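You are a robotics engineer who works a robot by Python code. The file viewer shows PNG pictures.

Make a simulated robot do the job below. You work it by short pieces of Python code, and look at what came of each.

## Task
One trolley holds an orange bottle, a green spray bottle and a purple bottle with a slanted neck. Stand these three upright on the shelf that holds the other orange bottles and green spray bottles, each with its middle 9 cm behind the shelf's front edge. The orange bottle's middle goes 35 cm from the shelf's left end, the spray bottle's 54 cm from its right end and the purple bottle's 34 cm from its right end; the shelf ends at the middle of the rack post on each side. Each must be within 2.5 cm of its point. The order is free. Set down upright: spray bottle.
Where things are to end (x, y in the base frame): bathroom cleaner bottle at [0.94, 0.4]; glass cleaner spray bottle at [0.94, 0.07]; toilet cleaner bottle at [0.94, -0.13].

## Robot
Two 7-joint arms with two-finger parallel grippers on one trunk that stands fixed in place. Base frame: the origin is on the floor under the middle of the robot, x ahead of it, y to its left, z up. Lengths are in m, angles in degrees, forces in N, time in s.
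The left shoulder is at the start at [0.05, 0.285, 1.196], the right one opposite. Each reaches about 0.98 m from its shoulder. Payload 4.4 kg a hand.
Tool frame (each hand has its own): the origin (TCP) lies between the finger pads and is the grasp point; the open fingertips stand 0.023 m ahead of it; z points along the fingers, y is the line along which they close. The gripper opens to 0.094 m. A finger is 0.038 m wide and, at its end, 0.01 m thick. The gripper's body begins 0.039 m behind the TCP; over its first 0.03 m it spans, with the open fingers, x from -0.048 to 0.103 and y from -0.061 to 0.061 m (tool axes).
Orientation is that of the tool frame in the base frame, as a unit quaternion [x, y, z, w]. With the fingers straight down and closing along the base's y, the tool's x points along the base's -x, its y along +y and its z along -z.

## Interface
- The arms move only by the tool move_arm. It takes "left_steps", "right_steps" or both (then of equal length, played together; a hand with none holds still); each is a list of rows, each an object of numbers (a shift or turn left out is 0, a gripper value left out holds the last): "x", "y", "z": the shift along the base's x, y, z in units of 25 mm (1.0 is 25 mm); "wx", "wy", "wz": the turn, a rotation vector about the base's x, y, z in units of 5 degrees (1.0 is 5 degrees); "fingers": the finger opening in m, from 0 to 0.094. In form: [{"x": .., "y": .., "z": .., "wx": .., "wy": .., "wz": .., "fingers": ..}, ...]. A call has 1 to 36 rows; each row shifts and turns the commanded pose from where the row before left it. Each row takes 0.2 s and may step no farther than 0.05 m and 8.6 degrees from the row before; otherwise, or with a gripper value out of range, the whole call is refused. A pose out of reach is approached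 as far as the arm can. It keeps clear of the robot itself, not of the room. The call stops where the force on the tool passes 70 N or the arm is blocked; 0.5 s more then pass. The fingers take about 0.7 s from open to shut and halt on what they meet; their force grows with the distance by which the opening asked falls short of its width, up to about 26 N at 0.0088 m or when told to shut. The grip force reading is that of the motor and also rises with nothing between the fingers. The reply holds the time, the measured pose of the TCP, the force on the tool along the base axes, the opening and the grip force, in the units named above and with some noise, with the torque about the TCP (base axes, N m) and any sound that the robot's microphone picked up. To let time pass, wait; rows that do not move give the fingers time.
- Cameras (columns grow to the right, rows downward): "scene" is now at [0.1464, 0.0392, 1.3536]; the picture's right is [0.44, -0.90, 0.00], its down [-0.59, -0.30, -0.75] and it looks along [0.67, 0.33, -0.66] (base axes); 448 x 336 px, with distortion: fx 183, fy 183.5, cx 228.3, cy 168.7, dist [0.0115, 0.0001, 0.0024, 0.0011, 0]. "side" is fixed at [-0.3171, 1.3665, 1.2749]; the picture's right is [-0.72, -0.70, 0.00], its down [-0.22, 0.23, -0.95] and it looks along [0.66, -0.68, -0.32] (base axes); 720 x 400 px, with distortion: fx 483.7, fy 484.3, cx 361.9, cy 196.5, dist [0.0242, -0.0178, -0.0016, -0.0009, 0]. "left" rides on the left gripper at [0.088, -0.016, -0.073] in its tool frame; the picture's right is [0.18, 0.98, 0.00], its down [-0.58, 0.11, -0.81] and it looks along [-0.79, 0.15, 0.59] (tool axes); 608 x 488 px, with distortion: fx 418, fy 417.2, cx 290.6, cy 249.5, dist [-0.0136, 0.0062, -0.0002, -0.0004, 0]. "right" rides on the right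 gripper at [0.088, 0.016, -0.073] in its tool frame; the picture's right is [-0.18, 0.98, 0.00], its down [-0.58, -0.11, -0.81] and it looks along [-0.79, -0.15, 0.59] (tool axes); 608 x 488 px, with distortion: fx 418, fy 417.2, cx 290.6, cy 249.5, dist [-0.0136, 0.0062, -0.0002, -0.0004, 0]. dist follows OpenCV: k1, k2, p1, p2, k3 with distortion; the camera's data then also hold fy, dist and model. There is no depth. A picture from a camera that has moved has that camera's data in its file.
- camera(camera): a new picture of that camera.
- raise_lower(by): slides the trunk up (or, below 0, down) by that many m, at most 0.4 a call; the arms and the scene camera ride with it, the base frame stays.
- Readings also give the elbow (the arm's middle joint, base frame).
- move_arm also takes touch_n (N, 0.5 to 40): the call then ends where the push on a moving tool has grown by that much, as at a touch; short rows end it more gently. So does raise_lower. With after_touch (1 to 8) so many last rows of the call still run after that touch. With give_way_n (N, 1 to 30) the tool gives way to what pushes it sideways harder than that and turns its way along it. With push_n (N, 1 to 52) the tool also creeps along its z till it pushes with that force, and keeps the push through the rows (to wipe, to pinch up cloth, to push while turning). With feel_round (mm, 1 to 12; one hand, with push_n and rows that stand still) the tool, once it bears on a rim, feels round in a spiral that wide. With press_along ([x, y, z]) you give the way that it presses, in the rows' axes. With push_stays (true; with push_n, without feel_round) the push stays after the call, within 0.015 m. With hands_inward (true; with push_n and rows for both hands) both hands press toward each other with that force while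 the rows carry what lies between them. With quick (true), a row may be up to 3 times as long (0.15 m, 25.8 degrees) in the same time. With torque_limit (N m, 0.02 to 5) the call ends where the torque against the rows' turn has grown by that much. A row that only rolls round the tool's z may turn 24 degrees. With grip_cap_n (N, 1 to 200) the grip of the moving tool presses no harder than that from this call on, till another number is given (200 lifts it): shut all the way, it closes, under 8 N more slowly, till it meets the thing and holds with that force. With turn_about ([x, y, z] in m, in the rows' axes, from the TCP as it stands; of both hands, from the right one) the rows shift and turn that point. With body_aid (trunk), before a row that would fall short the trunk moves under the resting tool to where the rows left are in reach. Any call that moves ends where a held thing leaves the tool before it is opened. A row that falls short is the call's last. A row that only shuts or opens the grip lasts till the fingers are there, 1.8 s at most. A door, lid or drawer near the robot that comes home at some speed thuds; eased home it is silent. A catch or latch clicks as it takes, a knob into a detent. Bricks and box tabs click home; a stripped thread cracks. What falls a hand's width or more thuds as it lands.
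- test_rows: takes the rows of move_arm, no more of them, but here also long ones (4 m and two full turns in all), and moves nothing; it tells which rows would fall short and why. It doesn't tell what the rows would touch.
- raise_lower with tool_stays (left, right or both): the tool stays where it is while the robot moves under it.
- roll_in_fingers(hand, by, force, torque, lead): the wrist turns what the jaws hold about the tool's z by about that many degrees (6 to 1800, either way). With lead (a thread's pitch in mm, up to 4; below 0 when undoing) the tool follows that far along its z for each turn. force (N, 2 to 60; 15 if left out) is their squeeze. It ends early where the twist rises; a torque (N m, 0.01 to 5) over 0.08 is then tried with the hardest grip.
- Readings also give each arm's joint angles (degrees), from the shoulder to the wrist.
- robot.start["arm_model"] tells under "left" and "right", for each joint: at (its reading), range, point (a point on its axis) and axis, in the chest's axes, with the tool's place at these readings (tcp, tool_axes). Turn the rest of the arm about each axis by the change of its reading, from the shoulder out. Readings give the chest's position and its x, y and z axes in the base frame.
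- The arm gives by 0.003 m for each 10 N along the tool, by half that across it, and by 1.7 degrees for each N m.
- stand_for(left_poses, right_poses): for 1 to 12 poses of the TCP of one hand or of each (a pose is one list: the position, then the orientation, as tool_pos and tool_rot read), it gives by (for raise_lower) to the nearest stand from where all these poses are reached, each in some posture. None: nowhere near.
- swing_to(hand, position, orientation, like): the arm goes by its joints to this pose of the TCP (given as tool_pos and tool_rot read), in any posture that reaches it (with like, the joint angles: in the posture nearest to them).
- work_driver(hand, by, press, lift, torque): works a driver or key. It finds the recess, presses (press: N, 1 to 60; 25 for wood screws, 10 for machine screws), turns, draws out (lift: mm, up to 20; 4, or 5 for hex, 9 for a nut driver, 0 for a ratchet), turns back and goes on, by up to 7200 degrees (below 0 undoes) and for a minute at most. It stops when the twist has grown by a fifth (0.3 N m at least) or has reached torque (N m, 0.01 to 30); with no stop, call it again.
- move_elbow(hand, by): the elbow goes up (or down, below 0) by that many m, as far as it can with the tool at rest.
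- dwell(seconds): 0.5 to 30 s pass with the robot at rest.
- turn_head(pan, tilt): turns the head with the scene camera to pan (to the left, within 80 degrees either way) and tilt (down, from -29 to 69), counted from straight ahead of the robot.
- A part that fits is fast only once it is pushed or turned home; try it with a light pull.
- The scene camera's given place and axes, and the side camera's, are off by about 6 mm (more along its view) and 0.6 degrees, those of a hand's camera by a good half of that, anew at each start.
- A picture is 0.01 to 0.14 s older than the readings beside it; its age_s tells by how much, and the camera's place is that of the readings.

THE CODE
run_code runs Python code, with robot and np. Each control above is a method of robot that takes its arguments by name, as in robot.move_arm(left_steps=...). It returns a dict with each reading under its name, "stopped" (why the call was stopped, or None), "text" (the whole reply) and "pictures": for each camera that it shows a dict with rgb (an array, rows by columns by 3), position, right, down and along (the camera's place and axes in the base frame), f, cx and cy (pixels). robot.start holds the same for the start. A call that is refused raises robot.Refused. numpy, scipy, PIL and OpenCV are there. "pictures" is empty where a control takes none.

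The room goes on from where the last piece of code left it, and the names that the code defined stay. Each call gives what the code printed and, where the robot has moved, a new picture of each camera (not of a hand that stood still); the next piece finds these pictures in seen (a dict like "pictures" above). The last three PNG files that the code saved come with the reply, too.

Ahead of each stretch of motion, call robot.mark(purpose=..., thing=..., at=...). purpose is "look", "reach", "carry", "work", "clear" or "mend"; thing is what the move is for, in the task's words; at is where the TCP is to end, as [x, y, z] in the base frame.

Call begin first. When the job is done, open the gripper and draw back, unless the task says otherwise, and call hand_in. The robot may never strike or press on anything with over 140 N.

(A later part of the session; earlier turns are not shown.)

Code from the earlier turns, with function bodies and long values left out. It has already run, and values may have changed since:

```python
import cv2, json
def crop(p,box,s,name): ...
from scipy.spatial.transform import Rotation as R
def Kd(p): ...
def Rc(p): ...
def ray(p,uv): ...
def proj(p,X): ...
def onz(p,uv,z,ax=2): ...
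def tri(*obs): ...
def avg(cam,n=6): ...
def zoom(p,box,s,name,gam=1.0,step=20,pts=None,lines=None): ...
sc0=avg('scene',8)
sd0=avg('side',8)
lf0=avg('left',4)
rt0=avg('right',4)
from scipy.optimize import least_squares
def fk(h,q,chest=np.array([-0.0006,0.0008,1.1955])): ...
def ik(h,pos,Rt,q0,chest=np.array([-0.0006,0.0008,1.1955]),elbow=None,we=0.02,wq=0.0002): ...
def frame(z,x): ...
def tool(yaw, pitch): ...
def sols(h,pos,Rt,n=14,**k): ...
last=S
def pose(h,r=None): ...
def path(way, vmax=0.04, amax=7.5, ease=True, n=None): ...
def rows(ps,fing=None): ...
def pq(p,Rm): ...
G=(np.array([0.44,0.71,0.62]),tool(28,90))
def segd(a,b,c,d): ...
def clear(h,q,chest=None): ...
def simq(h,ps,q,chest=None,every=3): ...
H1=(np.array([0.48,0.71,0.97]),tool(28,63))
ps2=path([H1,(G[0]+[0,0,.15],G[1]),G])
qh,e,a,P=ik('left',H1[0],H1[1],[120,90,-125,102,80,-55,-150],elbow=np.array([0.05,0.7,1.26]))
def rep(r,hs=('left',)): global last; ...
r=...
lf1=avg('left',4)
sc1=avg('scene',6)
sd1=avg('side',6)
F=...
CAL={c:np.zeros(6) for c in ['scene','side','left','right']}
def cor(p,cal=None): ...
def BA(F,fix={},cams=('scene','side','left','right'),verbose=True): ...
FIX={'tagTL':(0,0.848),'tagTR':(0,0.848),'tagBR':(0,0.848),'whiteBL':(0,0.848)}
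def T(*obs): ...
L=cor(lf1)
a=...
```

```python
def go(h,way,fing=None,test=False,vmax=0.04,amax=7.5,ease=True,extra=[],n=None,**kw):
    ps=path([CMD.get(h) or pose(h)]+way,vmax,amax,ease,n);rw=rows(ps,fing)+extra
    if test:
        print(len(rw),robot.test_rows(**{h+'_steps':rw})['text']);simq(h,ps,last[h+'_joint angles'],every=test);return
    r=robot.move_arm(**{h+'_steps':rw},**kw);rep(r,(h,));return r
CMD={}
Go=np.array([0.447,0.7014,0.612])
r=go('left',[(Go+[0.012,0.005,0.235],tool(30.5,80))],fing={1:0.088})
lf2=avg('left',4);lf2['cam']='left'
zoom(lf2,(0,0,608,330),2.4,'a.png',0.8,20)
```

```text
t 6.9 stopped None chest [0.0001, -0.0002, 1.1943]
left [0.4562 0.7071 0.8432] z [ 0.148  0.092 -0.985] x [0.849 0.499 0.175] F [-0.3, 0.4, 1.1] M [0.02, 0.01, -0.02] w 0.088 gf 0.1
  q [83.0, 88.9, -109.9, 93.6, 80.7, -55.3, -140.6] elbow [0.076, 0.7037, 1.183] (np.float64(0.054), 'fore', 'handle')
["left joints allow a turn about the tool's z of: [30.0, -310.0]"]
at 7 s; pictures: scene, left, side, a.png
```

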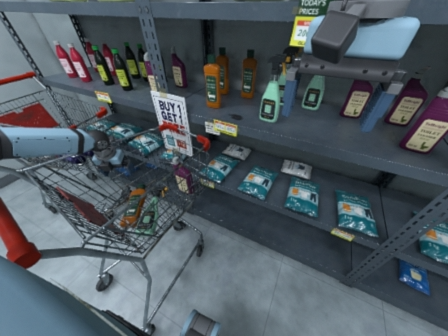

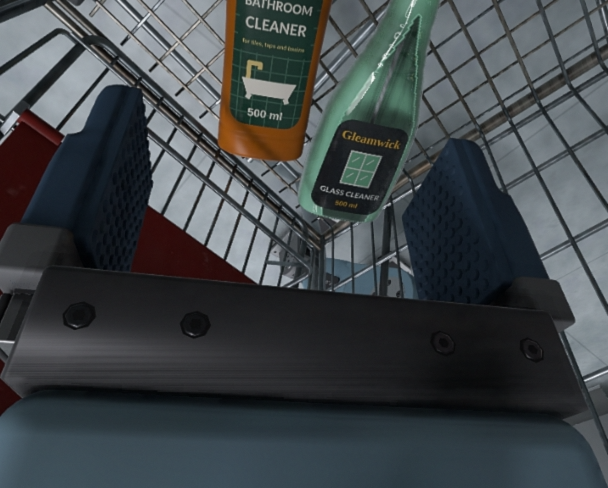

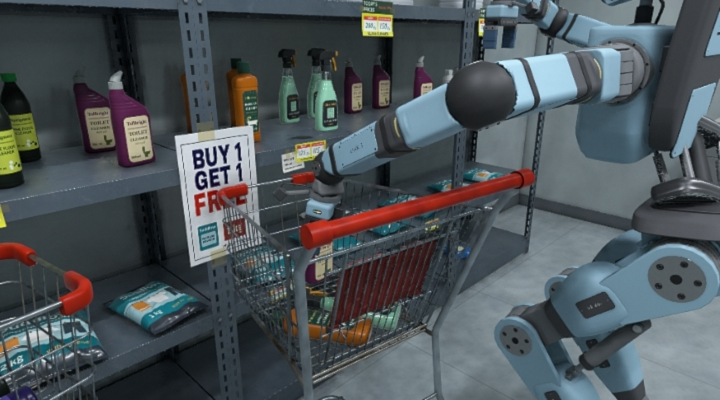

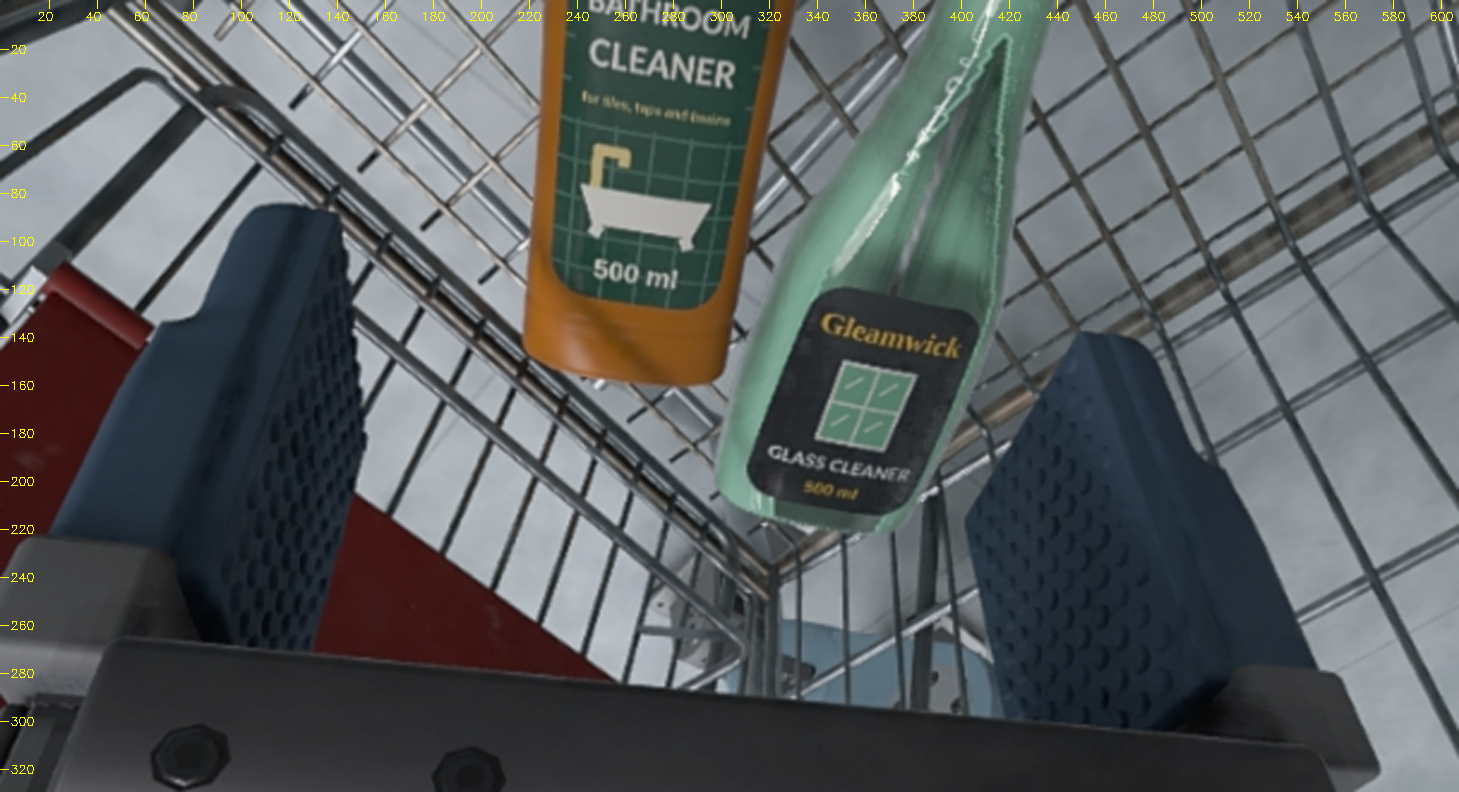

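```python
def match(pa,pb,polyA,zguess,res=0.0005,win=15,srch=18,n=60,ax=2,thr=0.85):
    # rectify both on a plane, match corners by correlation, return pixel pairs
    A,B=cor(pa),cor(pb);C=np.array([onz(A,u,zguess,ax) for u in polyA]);oth=[i for i in range(3) if i!=ax]
    lo=C[:,oth].min(0)-0.025;hi=C[:,oth].max(0)+0.025
    gx,gy=np.meshgrid(np.arange(lo[0],hi[0],res),np.arange(lo[1],hi[1],res));W=np.zeros(gx.shape+(3,));W[...,oth[0]]=gx;W[...,oth[1]]=gy;W[...,ax]=zguess
    ims=[];maps=[]
    for P in (A,B):
        m=proj(P,W.reshape(-1,3)).reshape(gx.shape+(2,)).astype(np.float32);maps.append(m)
        ims.append(cv2.remap(cv2.cvtColor(P['rgb'],cv2.COLOR_RGB2GRAY),m[...,0],m[...,1],cv2.INTER_CUBIC))
    mask=np.zeros(gx.shape,np.uint8);cv2.fillPoly(mask,[((C[:,oth]-lo)/res).astype(np.int32)],255)
    out=[]
    for c in cv2.goodFeaturesToTrack(ims[0],n,0.03,8,mask=mask)[:,0].astype(int):
        x,y=c;t=ims[0][y-win:y+win+1,x-win:x+win+1];s=ims[1][y-win-srch:y+win+srch+1,x-win-srch:x+win+srch+1]
        if s.shape!=(2*(win+srch)+1,)*2:continue
        cc=cv2.matchTemplate(s,t,cv2.TM_CCOEFF_NORMED);_,mv,_,(i,j)=cv2.minMaxLoc(cc)
        if mv<thr or not(0<i<2*srch and 0<j<2*srch):continue
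        di=.5*(cc[j,i-1]-cc[j,i+1])/(cc[j,i-1]-2*cc[j,i]+cc[j,i+1]);dj=.5*(cc[j-1,i]-cc[j+1,i])/(cc[j-1,i]-2*cc[j,i]+cc[j+1,i])
        xb,yb=np.float32([[x+i+di-srch]]),np.float32([[y+j+dj-srch]])
        ub=cv2.remap(maps[1],xb,yb,cv2.INTER_LINEAR)[0,0]
        if ub[1]<6:continue
        out.append((tuple(maps[0][y,x]),tuple(ub)))
    return out
do=np.array([np.cos(np.radians(31.5)),np.sin(np.radians(31.5)),0]);no=np.array([-do[1],do[0],0])
m=match(lf1,lf2,[(224,100),(272,100),(268,182),(224,180)],0.626,n=25)
for a,b in m:
    X,e=T((lf1,a),(lf2,b));print(X,e,'s',round((X-Go)@do,4),'n',round((X-Go)@no,4))
print('spray')
for a,b in match(lf1,lf2,[(300,180),(346,186),(336,244),(288,238)],0.629,n=15):
    X,e=T((lf1,a),(lf2,b));print(X,e)
L2=cor(lf2)
for a,b in [((225,20),(325,20)),((222,80),(313,88)),((218,142),(301,154))]:
    A,B=onz(L2,a,.606),onz(L2,b,.606);print((A-Go)@no,(B-Go)@no,(A-Go)@do,(B-Go)@do)
print('base edge',(onz(L2,(262,159),.622)-Go)@do,(onz(L,(244,210),.622)-Go)@do)
```

```text
[0.4721 0.6986 0.6487] [0.0002, 0.0002] s 0.0199 n -0.0155
[0.4    0.6666 0.6333] [0.0005, 0.0005] s -0.0583 n -0.0051
[0.4739 0.6953 0.6487] [0.0001, 0.0001] s 0.0197 n -0.0193
[0.4089 0.6996 0.6354] [0.0007, 0.0007] s -0.0334 n 0.0184
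[0.4001 0.6608 0.6337] [0.0005, 0.0005] s -0.0612 n -0.0101
[0.4496 0.7016 0.6432] [0.0004, 0.0004] s 0.0023 n -0.0012
[0.4527 0.7065 0.6445] [0.0004, 0.0004] s 0.0075 n 0.0014
[0.4586 0.6868 0.643 ] [0.0002, 0.0002] s 0.0022 n -0.0185
[0.4056 0.6614 0.634 ] [0.0005, 0.0005] s -0.0562 n -0.0125
[0.3909 0.6765 0.6341] [0.0006, 0.0006] s -0.0609 n 0.0081
[0.4677 0.6979 0.6478] [0.0003, 0.0003] s 0.0159 n -0.0138
[0.4574 0.699  0.6445] [0.0003, 0.0003] s 0.0076 n -0.0075
[0.4678 0.7023 0.6485] [0.0003, 0.0003] s 0.0182 n -0.0101
[0.4529 0.6964 0.6432] [0.0004, 0.0004] s 0.0024 n -0.0074
[0.4655 0.7066 0.649 ] [0.0003, 0.0003] s 0.0185 n -0.0053
[0.4613 0.7084 0.6487] [0.0004, 0.0004] s 0.0158 n -0.0015
[0.455  0.7027 0.6443] [0.0004, 0.0004] s 0.0075 n -0.003
[0.3974 0.6722 0.6347] [0.0005, 0.0005] s -0.0575 n 0.0011
[0.3925 0.6724 0.6331] [0.0005, 0.0005] s -0.0616 n 0.0037
[0.4281 0.6683 0.6364] [0.0004, 0.0004] s -0.0335 n -0.0184
[0.4469 0.7164 0.6441] [0.0006, 0.0006] s 0.0078 n 0.0129
[0.4705 0.6928 0.6477] [0.0002, 0.0002] s 0.0155 n -0.0196
spray
[0.3827 0.5751 0.6313] [0.0002, 0.0002]
[0.3733 0.5847 0.6302] [0.0002, 0.0002]
[0.4353 0.5846 0.635 ] [0.0001, 0.0001]
[0.4257 0.6084 0.6356] [0.0001, 0.0001]
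[0.3963 0.5392 0.6288] [0.0, 0.0]
[0.3769 0.5867 0.6303] [0.0002, 0.0002]
[0.3881 0.5582 0.6313] [0.0001, 0.0001]
[0.3857 0.5668 0.6315] [0.0001, 0.0001]
[0.4261 0.6034 0.6354] [0.0001, 0.0001]
[0.3939 0.5527 0.631 ] [0.0001, 0.0001]
[0.3775 0.5769 0.6308] [0.0002, 0.0002]
[0.3952 0.5454 0.6303] [0.0001, 0.0001]
[0.4306 0.6074 0.6356] [0.0, 0.0]
[0.3799 0.5804 0.6307] [0.0001, 0.0001]
[0.4387 0.5789 0.6343] [0.0, 0.0]
0.03381146262819365 -0.03589077108364072 -0.006853827576654475 0.004088342072637107
0.03367724341438592 -0.037215450946087206 -0.04963951869331199 -0.0452111495490284
0.03428392454173115 -0.038516630088434825 -0.10371737233951493 -0.10496105903662889
base edge -0.10517435820146417 -0.1041959760020196
at 7 s; pictures: none, as the robot has not moved
```

```python
for i,(a,b) in enumerate(m[::3]):F['om%d'%i]=[(lf1,a),(lf2,b)]
F['window'].append((lf2,(360,169)));F['tub'].append((lf2,(268,89)))
F['RBc']=[(lf1,(300,284)),(lf2,(321,237))]
BA(F,FIX,verbose=False)
for k in F:
    if k[:2] in('om','tu','wi','RB','no','tr'):print(k,T(*F[k]))
def onplane(p,uv,P0,n):
    o,v=ray(p,uv);return o+v*((P0-o)@n)/(v@n)
zoom(sd1,(260,285,410,360),9,'a.png',0.7,10)
zoom(sc1,(110,175,175,245),13,'b.png',0.7,5)
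```

```text
scene [ 1.2 -1.   0.3] [-0.05 -0.4   0.17]
side [1.4 0.1 8.5] [-0.   -0.08  0.12]
left [-0.1  0.6 -0. ] [ 0.19 -0.31 -0.18]
right [-0.  0. -0.] [ 0.  0. -0.]
nozzle (array([0.5994, 0.6314, 0.622 ]), [0.0005, 0.0009, 0.0004, 0.0003])
trig (array([0.551 , 0.6114, 0.6171]), [0.0013, 0.0033, 0.0039])
window (array([0.4088, 0.5766, 0.6305]), [0.0003, 0.0005, 0.0002])
tub (array([0.4111, 0.6793, 0.6281]), [0.0009, 0.0001, 0.0008])
om0 (array([0.4711, 0.6981, 0.6447]), [0.0001, 0.0001])
om1 (array([0.4082, 0.6993, 0.6342]), [0.0004, 0.0004])
om2 (array([0.4517, 0.7062, 0.6417]), [0.0001, 0.0001])
om3 (array([0.3902, 0.6761, 0.633 ]), [0.0003, 0.0003])
om4 (array([0.4669, 0.7019, 0.6447]), [0.0, 0.0])
om5 (array([0.4603, 0.7081, 0.6454]), [0.0001, 0.0001])
om6 (array([0.3918, 0.672 , 0.6318]), [0.0002, 0.0002])
om7 (array([0.4696, 0.6922, 0.6438]), [0.0001, 0.0001])
RBc (array([0.2901, 0.4994, 0.5609]), [0.0, 0.0])
at 7 s; pictures: a.png, b.png
```

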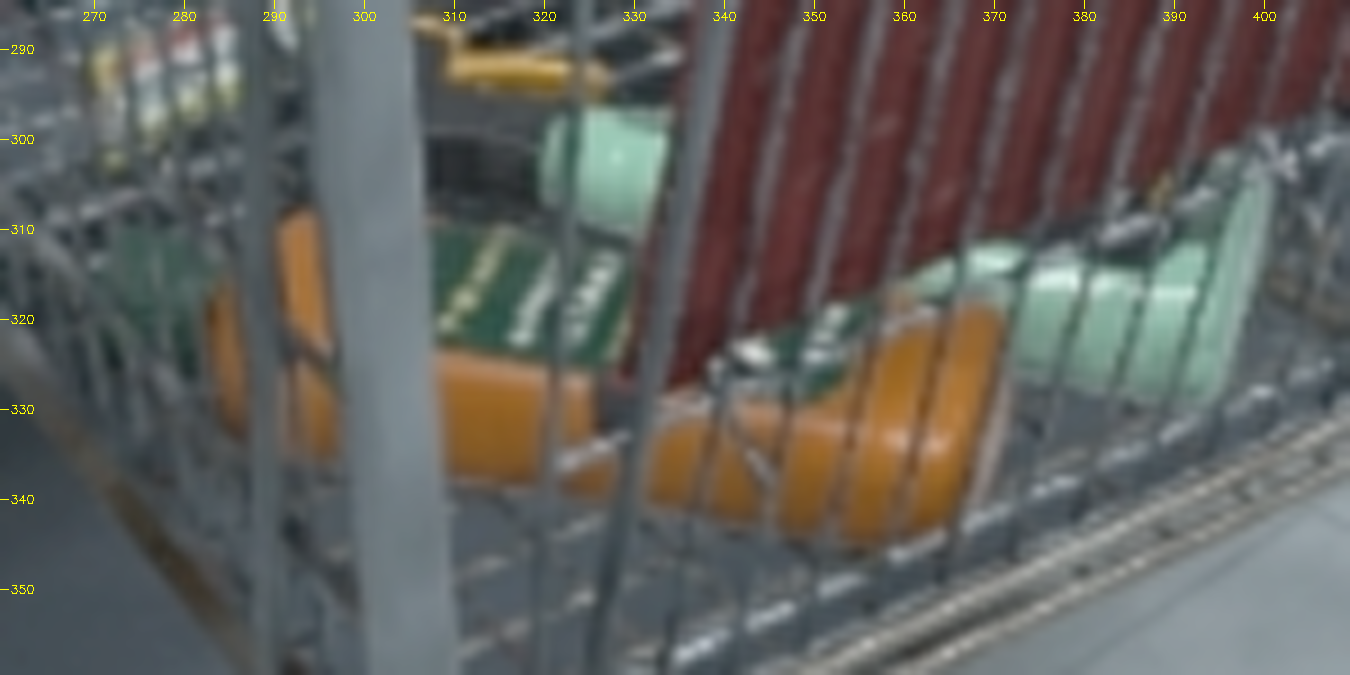

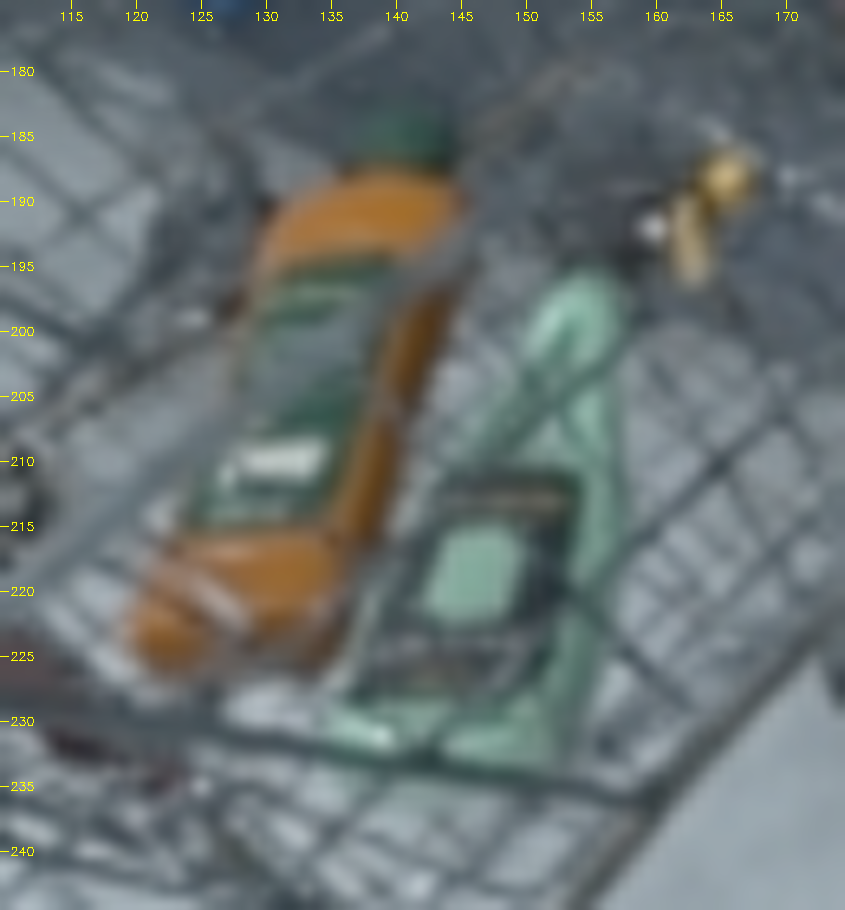

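```python
sd1['cam']='side';sc1['cam']='scene'
N={'Pell':[(lf1,(250,84.5)),(sd1,(312.3,315.7))],'BATH':[(lf1,(248.5,104)),(sd1,(319.3,317.7))],
 'CLEAN':[(lf1,(247.5,116.5)),(sd1,(324.7,318.3)),(lf2,(275,26.5))],'500':[(lf1,(244.5,175.5)),(sd1,(351.3,321)),(lf2,(264,113.5))]}
F.update(N)
for k in list(F):
    if k[:2]=='om':F.pop(k)
BA(F,FIX,verbose=False)
for k in list(N)+['tub','window','nozzle','trig']:
    X,e=T(*F[k]);print(k,X,e,round((X-Go)@do,4),round((X-Go)@no,4))
SD=cor(sd1)
for u in [(296,335.5),(310,338),(330,340),(356,346)]:
    X=onplane(SD,u,Go+no*0.032,no);print('low edge',(X-Go)@do,X[2])
for u in [(272,314),(283,316)]:
    X=onplane(SD,u,Go,no);print('cap',(X-Go)@do,X[2])
```

```text
scene [ 1.4 -1.2 -0.5] [-0.06 -0.41  0.17]
side [ 2.3 -0.1  9.2] [-0.03 -0.06  0.13]
left [ 0.   0.4 -1.4] [ 0.26 -0.26 -0.21]
right [-0.  0.  0.] [ 0. -0. -0.]
Pell [0.4753 0.7193 0.631 ] [0.0001, 0.0001] 0.0335 0.0005
BATH [0.4593 0.7102 0.6287] [0.0008, 0.0008] 0.0151 0.0011
CLEAN [0.4481 0.703  0.6289] [0.0003, 0.0008, 0.001] 0.0018 0.0008
500 [0.3945 0.6692 0.6293] [0.0007, 0.0011, 0.0006] -0.0615 -0.0
tub [0.4111 0.6795 0.6279] [0.001, 0.0001, 0.0009] -0.042 0.0001
window [0.4087 0.5766 0.6306] [0.0001, 0.0004, 0.0003] -0.0979 -0.0864
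nozzle [0.5993 0.6311 0.6226] [0.0004, 0.0012, 0.0004, 0.0007] 0.0932 -0.1395
trig [0.5509 0.6111 0.6177] [0.0009, 0.0032, 0.0038] 0.0414 -0.1313
low edge 0.06480319436493075 0.5921232587141122
low edge 0.0300037800316348 0.5906034706512827
low edge -0.019106176588635195 0.5927917798563023
low edge -0.08158008908469401 0.5863924243922659
cap 0.13733405431147638 0.6207298122469724
cap 0.10886177925667694 0.6191450752562
at 7 s; pictures: none, as the robot has not moved
```

```python
Go=np.array([0.447,0.7014,0.615]);RGo=tool(32,87.5)
go('left',[(Go-RGo[:,2]*0.055,RGo)],test=2)
r=go('left',[(Go-RGo[:,2]*0.055,RGo)],vmax=0.035)
lf3=avg('left',3);lf3['cam']='left'
ax=[Go+do*s+[0,0,-0.007+s*0.044] for s in(-0.105,0.05)]
zoom(cor(lf3),(0,0,608,330),2.4,'a.png',0.8,20,lines=[[a+no*0.0355 for a in ax],[a-no*0.0355 for a in ax],[a+[0,0,.021] for a in ax]])
```

```text
7 every row is in reach
0 [0.46 0.71 0.84] [  83.   89. -110.   94.   81.  -55. -141.] elb [0.08 0.7  1.18] 0.0 0.0 (np.float64(0.054), 'fore', 'handle')
2 [0.45 0.71 0.81] [  80.   86. -112.   91.   82.  -51. -140.] elb [0.09 0.7  1.18] 0.0 0.0 (np.float64(0.046), 'fore', 'handle')
4 [0.45 0.7  0.74] [  74.   80. -115.   84.   87.  -45. -141.] elb [0.13 0.7  1.16] 0.0 0.0 (np.float64(0.035), 'fore', 'handle')
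6 [0.45 0.7  0.68] [  68.   74. -117.   77.   93.  -40. -144.] elb [0.17 0.68 1.14] 0.0 0.0 (np.float64(0.031), 'fore', 'handle')
7 [0.44 0.7  0.67] [  67.   73. -117.   76.   94.  -39. -145.] elb [0.17 0.68 1.13] 0.0 0.0 (np.float64(0.03), 'fore', 'handle')
t 8.8 stopped None chest [0.0002, -0.0005, 1.1968]
left [0.4476 0.6981 0.6741] z [ 0.038  0.019 -0.999] x [0.849 0.526 0.043] F [-0.3, 0.5, 0.3] M [0.0, 0.03, -0.02] w 0.088 gf 0.1
  q [68.3, 72.9, -118.3, 75.7, 95.2, -38.7, -145.4] elbow [0.1773, 0.6777, 1.1362] (np.float64(0.035), 'fore', 'handle')
["left joints allow a turn about the tool's z of: [20.0, -320.0]"]
at 9 s; pictures: scene, left, side, a.png
```

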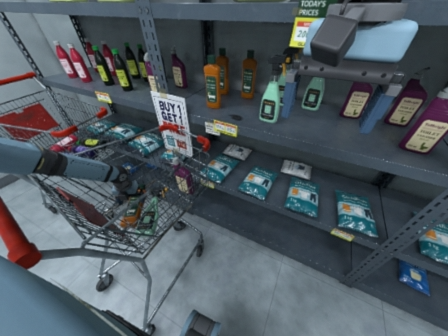

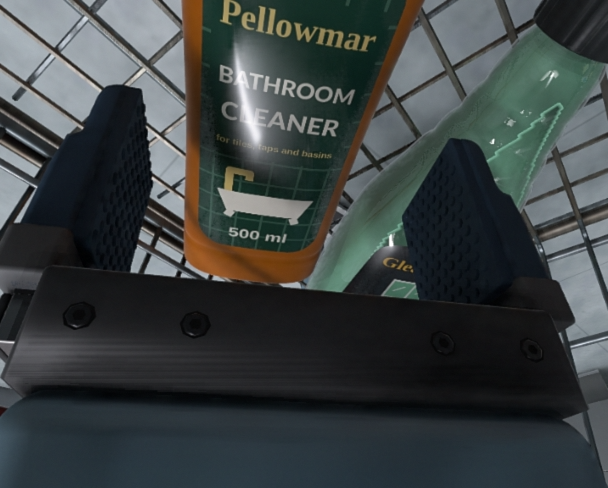

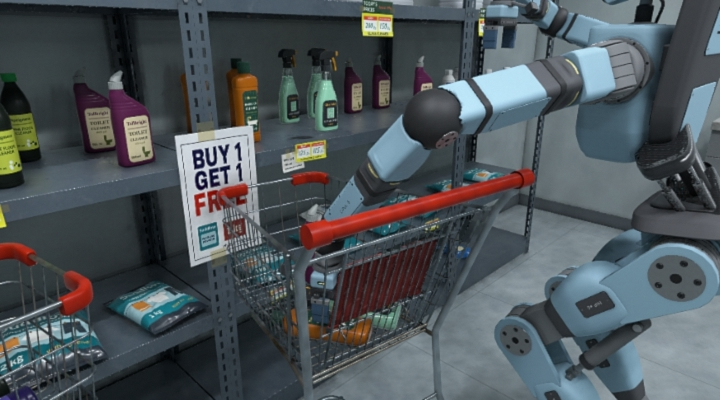

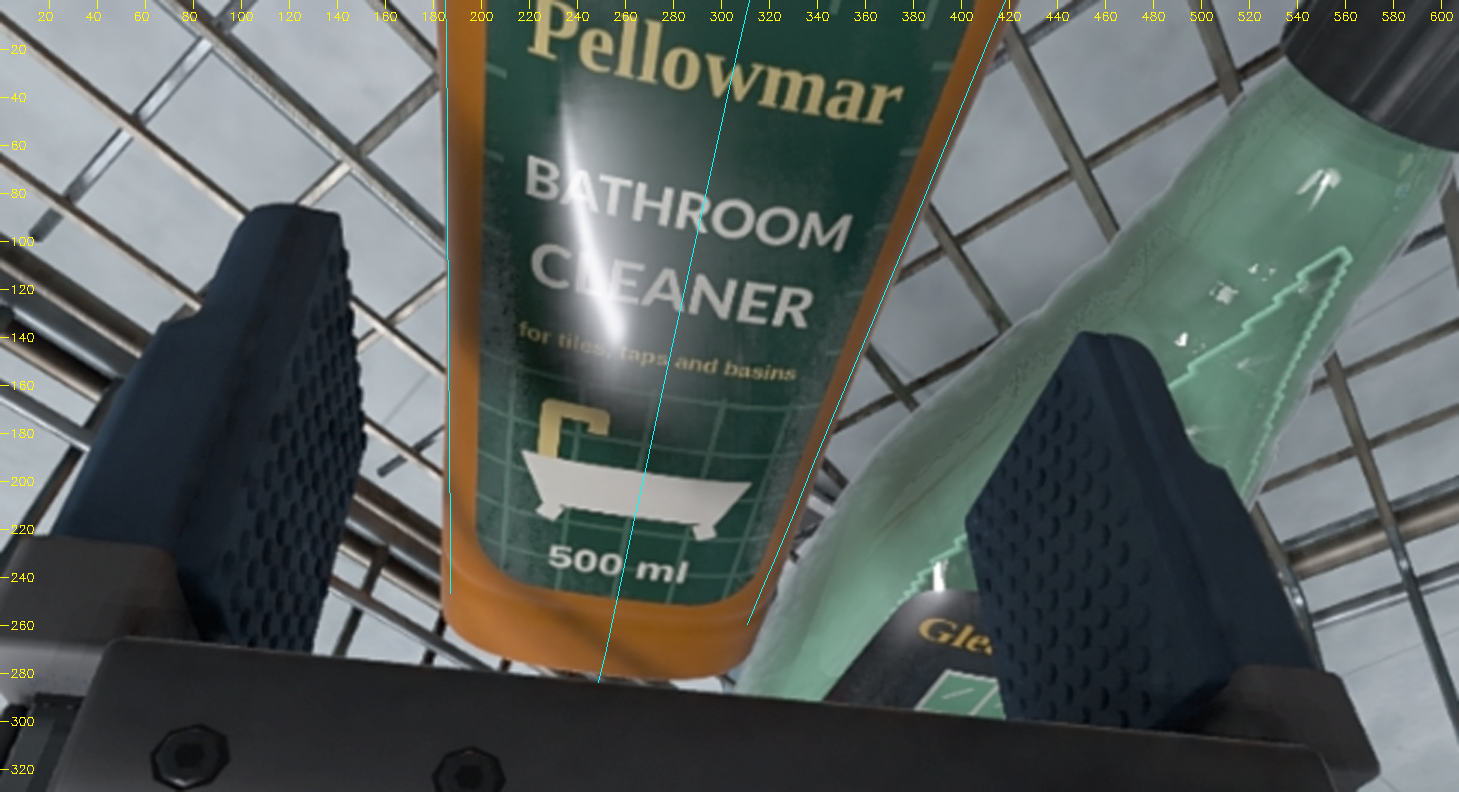

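```python
for k,u in {'Pell':(298,29),'BATH':(286,86),'CLEAN':(279,121),'500':(256.5,235)}.items():F[k].append((lf3,u))
BA(F,FIX,verbose=False)
for k in N:
    X,e=T(*F[k]);print(k,X,e,round((X-Go)@do,4),round((X-Go)@no,4))
def go(h,way,fing=None,test=False,vmax=0.04,amax=7.5,ease=True,extra=[],n=None,**kw):
    ps=path([CMD.get(h) or pose(h)]+way,vmax,amax,ease,n);rw=rows(ps,fing)+extra
    if test:
        print(len(rw),robot.test_rows(**{h+'_steps':rw})['text']);simq(h,ps,last[h+'_joint angles'],every=test);return
    r=robot.move_arm(**{h+'_steps':rw},**kw);rep(r,(h,))
    CMD[h]=ps[-1] if r['stopped'] is None else None
    return r
def grip(h,w,n=1,**kw):
    r=robot.move_arm(**{h+'_steps':[{'fingers':w}]+[{}]*(n-1)},**kw);rep(r,(h,));return r
CMD['left']=(np.array([0.4474,0.6985,0.673]),pose('left')[1])
r=go('left',[(Go,RGo)],n=4,touch_n=8)
if r['stopped'] is None: r=grip('left',0.0)
lf4=avg('left',3);lf4['cam']='left'
```

```text
scene [ 1.3 -0.9 -2.1] [-0.07 -0.47  0.21]
side [2.8 0.8 4.5] [-0.05 -0.07  0.13]
left [ 1.5  1.  -2.5] [ 0.23 -0.1  -0.09]
right [0. 0. 0.] [-0. -0. -0.]
Pell [0.4749 0.7193 0.6296] [0.0001, 0.0, 0.0001] 0.0332 0.0007
BATH [0.4589 0.7099 0.6274] [0.0005, 0.001, 0.0005] 0.0146 0.0011
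CLEAN [0.4478 0.7027 0.6275] [0.0005, 0.0009, 0.0011, 0.0004] 0.0014 0.0007
500 [0.3939 0.6689 0.6272] [0.0007, 0.0013, 0.0005, 0.001] -0.0622 0.0
t 11.6 stopped None chest [0.0001, -0.0002, 1.1958]
left [0.4453 0.7008 0.6157] z [ 0.035  0.025 -0.999] x [0.846 0.532 0.042] F [0.4, -0.1, 0.0] M [0.0, 0.01, 0.02] w 0.088 gf 0.1
  q [61.8, 66.6, -119.0, 67.2, 101.6, -33.1, -149.4] elbow [0.209, 0.6642, 1.1004] (np.float64(0.027), 'fore', 'back')
["left joints allow a turn about the tool's z of: [20.0, -330.0]"]
t 12.6 stopped None chest [0.0001, -0.0003, 1.1958]
left [0.4454 0.7009 0.6159] z [ 0.035  0.025 -0.999] x [0.846 0.532 0.042] F [0.3, -0.5, 0.6] M [0.02, 0.02, -0.02] w 0.0731 gf 25.7
  q [61.7, 66.6, -119.0, 67.2, 101.6, -33.1, -149.4] elbow [0.209, 0.6642, 1.1004] (np.float64(0.027), 'fore', 'back')
["left joints allow a turn about the tool's z of: [20.0, -330.0]"]
at 13 s; pictures: scene, left, side
```

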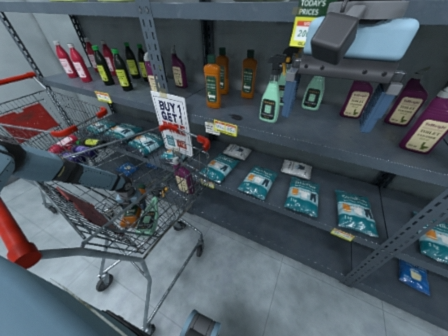

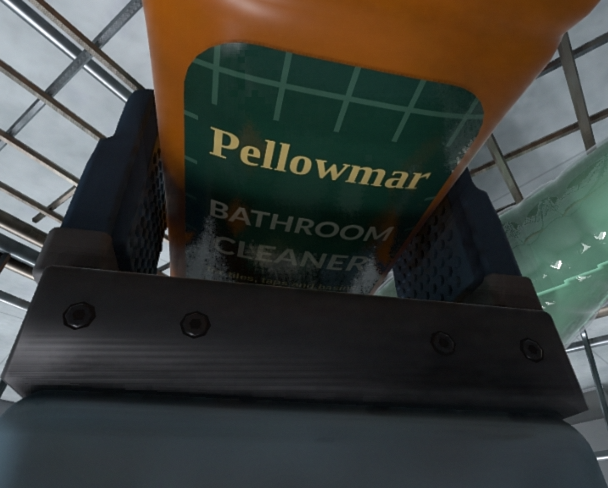

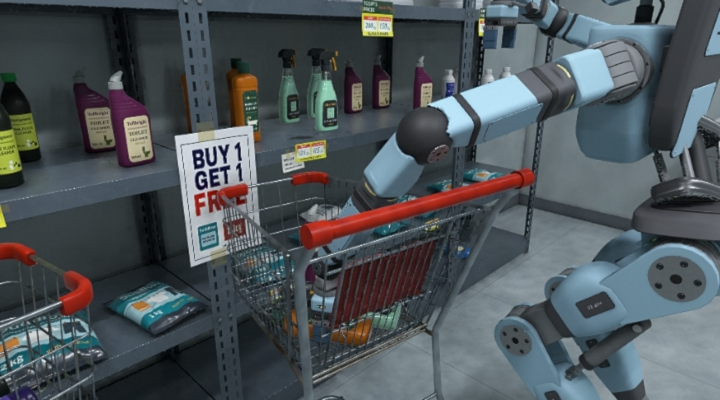

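```python
way=[(np.array([0.449,0.70,0.76]),tool(30,86)),(np.array([0.51,0.64,0.97]),tool(16,52)),(np.array([0.63,0.49,1.08]),tool(4,14)),(np.array([0.77,0.40,1.085]),tool(0,0))]
go('left',way,test=3,vmax=0.036,amax=6.5)
robot.mark(purpose='carry',thing='orange bottle',at=[0.932,0.40,1.052])
r=go('left',way,vmax=0.036,amax=6.5)
sd2=avg('side',6);sc2=avg('scene',6);lf5=avg('left',3);sd2['cam']='side';sc2['cam']='scene';lf5['cam']='left'
def bottle_lines(base,Rb,w,t,hh):
    # Rb columns: up, width, thickness direction
    u,a,b=Rb.T;L=[[base,base+u*hh]]
    for z in (0,hh*0.8):
        L.append([base+u*z+a*w/2*i+b*t/2*j for i,j in[(1,1),(1,-1),(-1,-1),(-1,1),(1,1)]])
    return L
p,Rm=pose('left');base=p+Rm@[-0.104,0,0.009]
zoom(cor(sd2),(260,30,460,190),6,'a.png',0.7,10,lines=bottle_lines(base,Rm,0.075,0.042,0.24))
zoom(cor(sc2),(150,30,300,160),7,'b.png',0.7,10,lines=bottle_lines(base,Rm,0.075,0.042,0.24))
```

```text
24 every row is in reach
0 [0.45 0.7  0.62] [  62.   66. -119.   67.  102.  -33. -150.] elb [0.21 0.66 1.1 ] 0.0 0.0 (np.float64(0.028), 'fore', 'back')
3 [0.45 0.7  0.69] [  70.   75. -119.   78.   93.  -40. -145.] elb [0.17 0.68 1.14] 0.0 0.0 (np.float64(0.035), 'fore', 'handle')
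6 [0.45 0.7  0.79] [  80.   85. -114.   90.   83.  -48. -142.] elb [0.1  0.7  1.18] 0.0 0.0 (np.float64(0.042), 'fore', 'handle')
9 [0.48 0.67 0.89] [  86.   93. -108.  103.   69.  -49. -138.] elb [0.05 0.71 1.19] 0.0 0.0 (np.float64(0.061), 'fore', 'handle')
12 [0.51 0.64 0.98] [  90.   95. -104.  111.   57.  -46. -133.] elb [0.04 0.7  1.19] 0.0 0.0 (np.float64(0.084), 'fore', 'handle')
15 [0.56 0.57 1.04] [  92.   91. -102.  117.   37.  -41. -117.] elb [0.06 0.7  1.19] 0.0 0.0 (np.float64(0.099), 'fore', 'handle')
18 [0.62 0.49 1.08] [  89.   81. -100.  116.    8.  -39.  -93.] elb [0.14 0.7  1.19] 0.0 0.0 (np.float64(0.104), 'up', 'handle')
21 [0.7  0.44 1.08] [ 84.  68. -96. 107.  -8. -41. -81.] elb [0.23 0.67 1.18] 0.0 0.0 (np.float64(0.101), 'up', 'handle')
24 [0.77 0.4  1.08] [ 81.  58. -93.  96. -18. -40. -74.] elb [0.29 0.63 1.16] 0.0 0.0 (np.float64(0.099), 'up', 'handle')
t 18.5 stopped None chest [0.0007, -0.0002, 1.1921]
left [0.7705 0.4022 1.0821] z [1.    0.001 0.003] x [-0.003  0.001  1.   ] F [0.4, -0.4, -5.7] M [0.05, 0.12, 0.02] w 0.0731 gf 26.1
  q [84.6, 57.7, -97.7, 95.7, -18.7, -40.3, -71.2] elbow [0.2888, 0.6316, 1.1648] (np.float64(0.1), 'up', 'handle')
["left joints allow a turn about the tool's z of: [130.0, -360.0]"]
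at 19 s; pictures: scene, left, side, a.png, b.png
```

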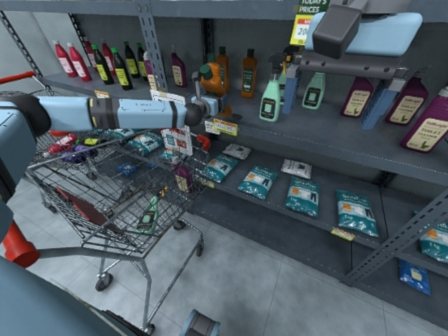

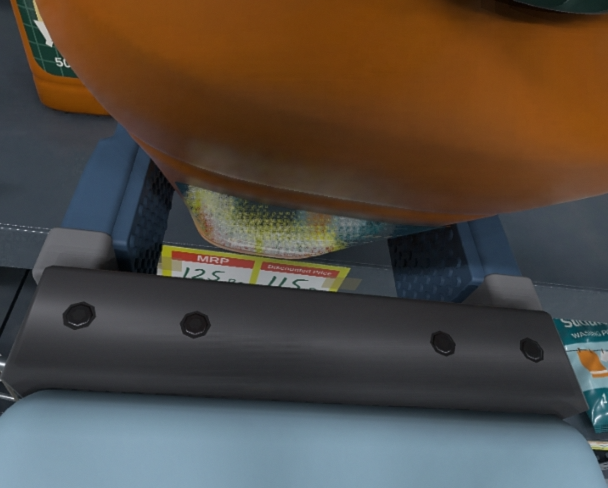

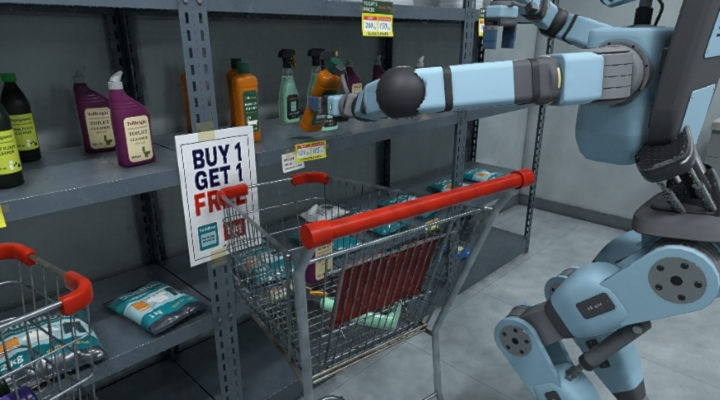

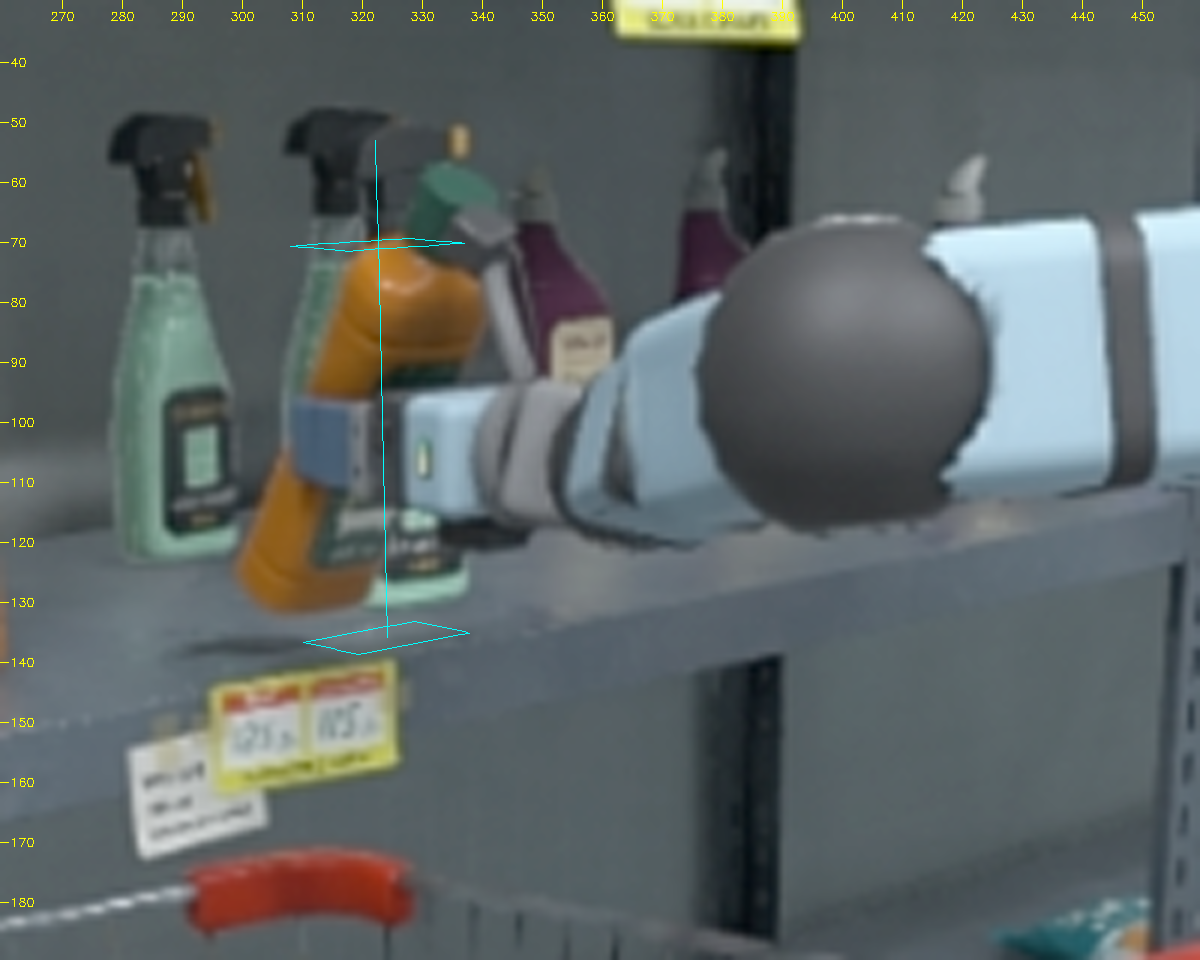

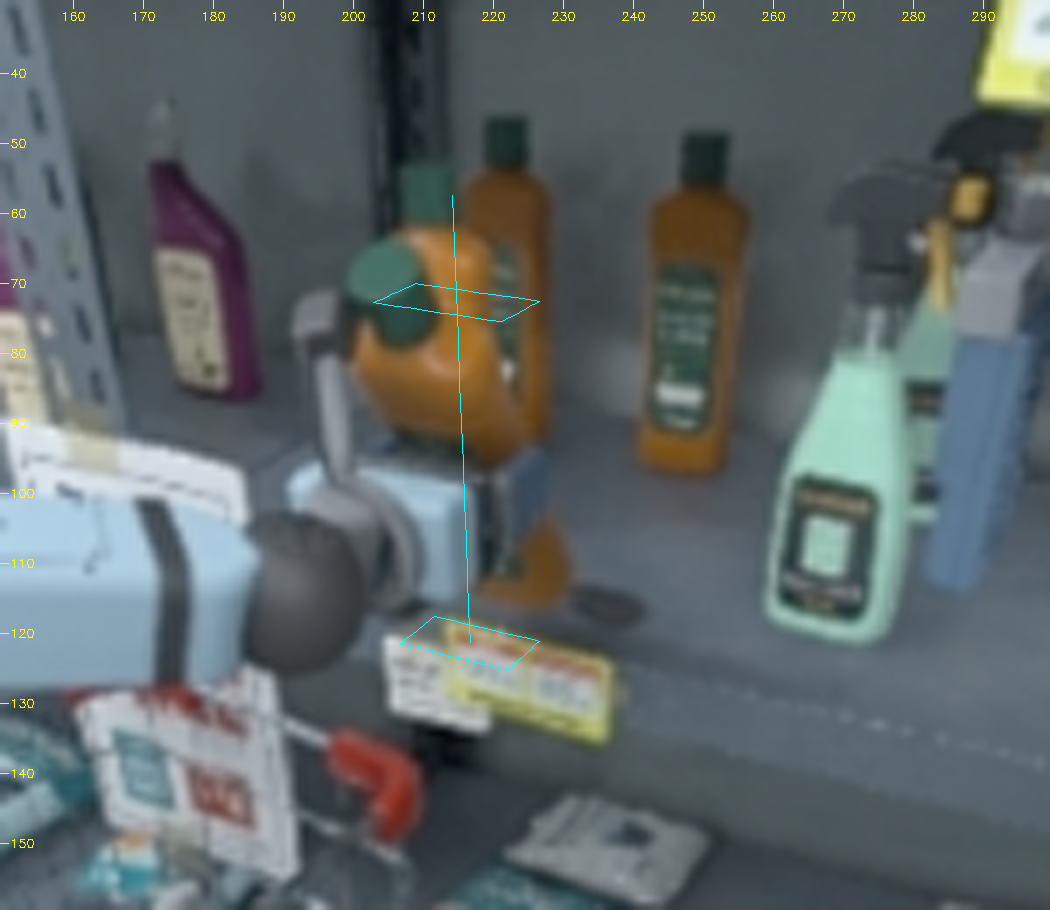

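```python
p,Rm=pose('left')
cap,e=T((sd2,(336,60.5)),(sc2,(204.3,67.8)));print('cap',cap,e,'tool',Rm.T@(cap-p))
SD=cor(sd2)
for y in (0.42,0.435):
    E=np.array([onz(SD,u,y,1) for u in [(299.3,124),(302.5,114.5),(306,105),(311,93),(314.3,82),(316.8,74.5)]]);print(E)
    print('lean',np.degrees(np.arctan2(*(E[-1]-E[0])[[0,2]])))
print(lf5['position'])
zoom(SD,(285,45,365,140),12,'a.png',0.7,5)
zoom(cor(sc2),(185,55,245,125),14,'b.png',0.7,5)
zoom(cor(lf5),(0,0,608,330),2.2,'c.png',0.7,20)
```

```text
cap [0.7173 0.4057 1.1989] [0.001, 0.001] tool [ 0.117  -0.0034 -0.0529]
[[0.875  0.42   1.004 ]
 [0.8574 0.42   1.0355]
 [0.8388 0.42   1.0662]
 [0.8135 0.42   1.104 ]
 [0.7969 0.42   1.1369]
 [0.7848 0.42   1.1589]]
lean -30.224509018643975
[[0.856  0.435  1.0083]
 [0.8387 0.435  1.0393]
 [0.8204 0.435  1.0695]
 [0.7955 0.435  1.1067]
 [0.7792 0.435  1.1391]
 [0.7672 0.435  1.1607]]
lean -30.224509018643953
[0.6973 0.417  1.1687]
at 19 s; pictures: a.png, b.png, c.png
```

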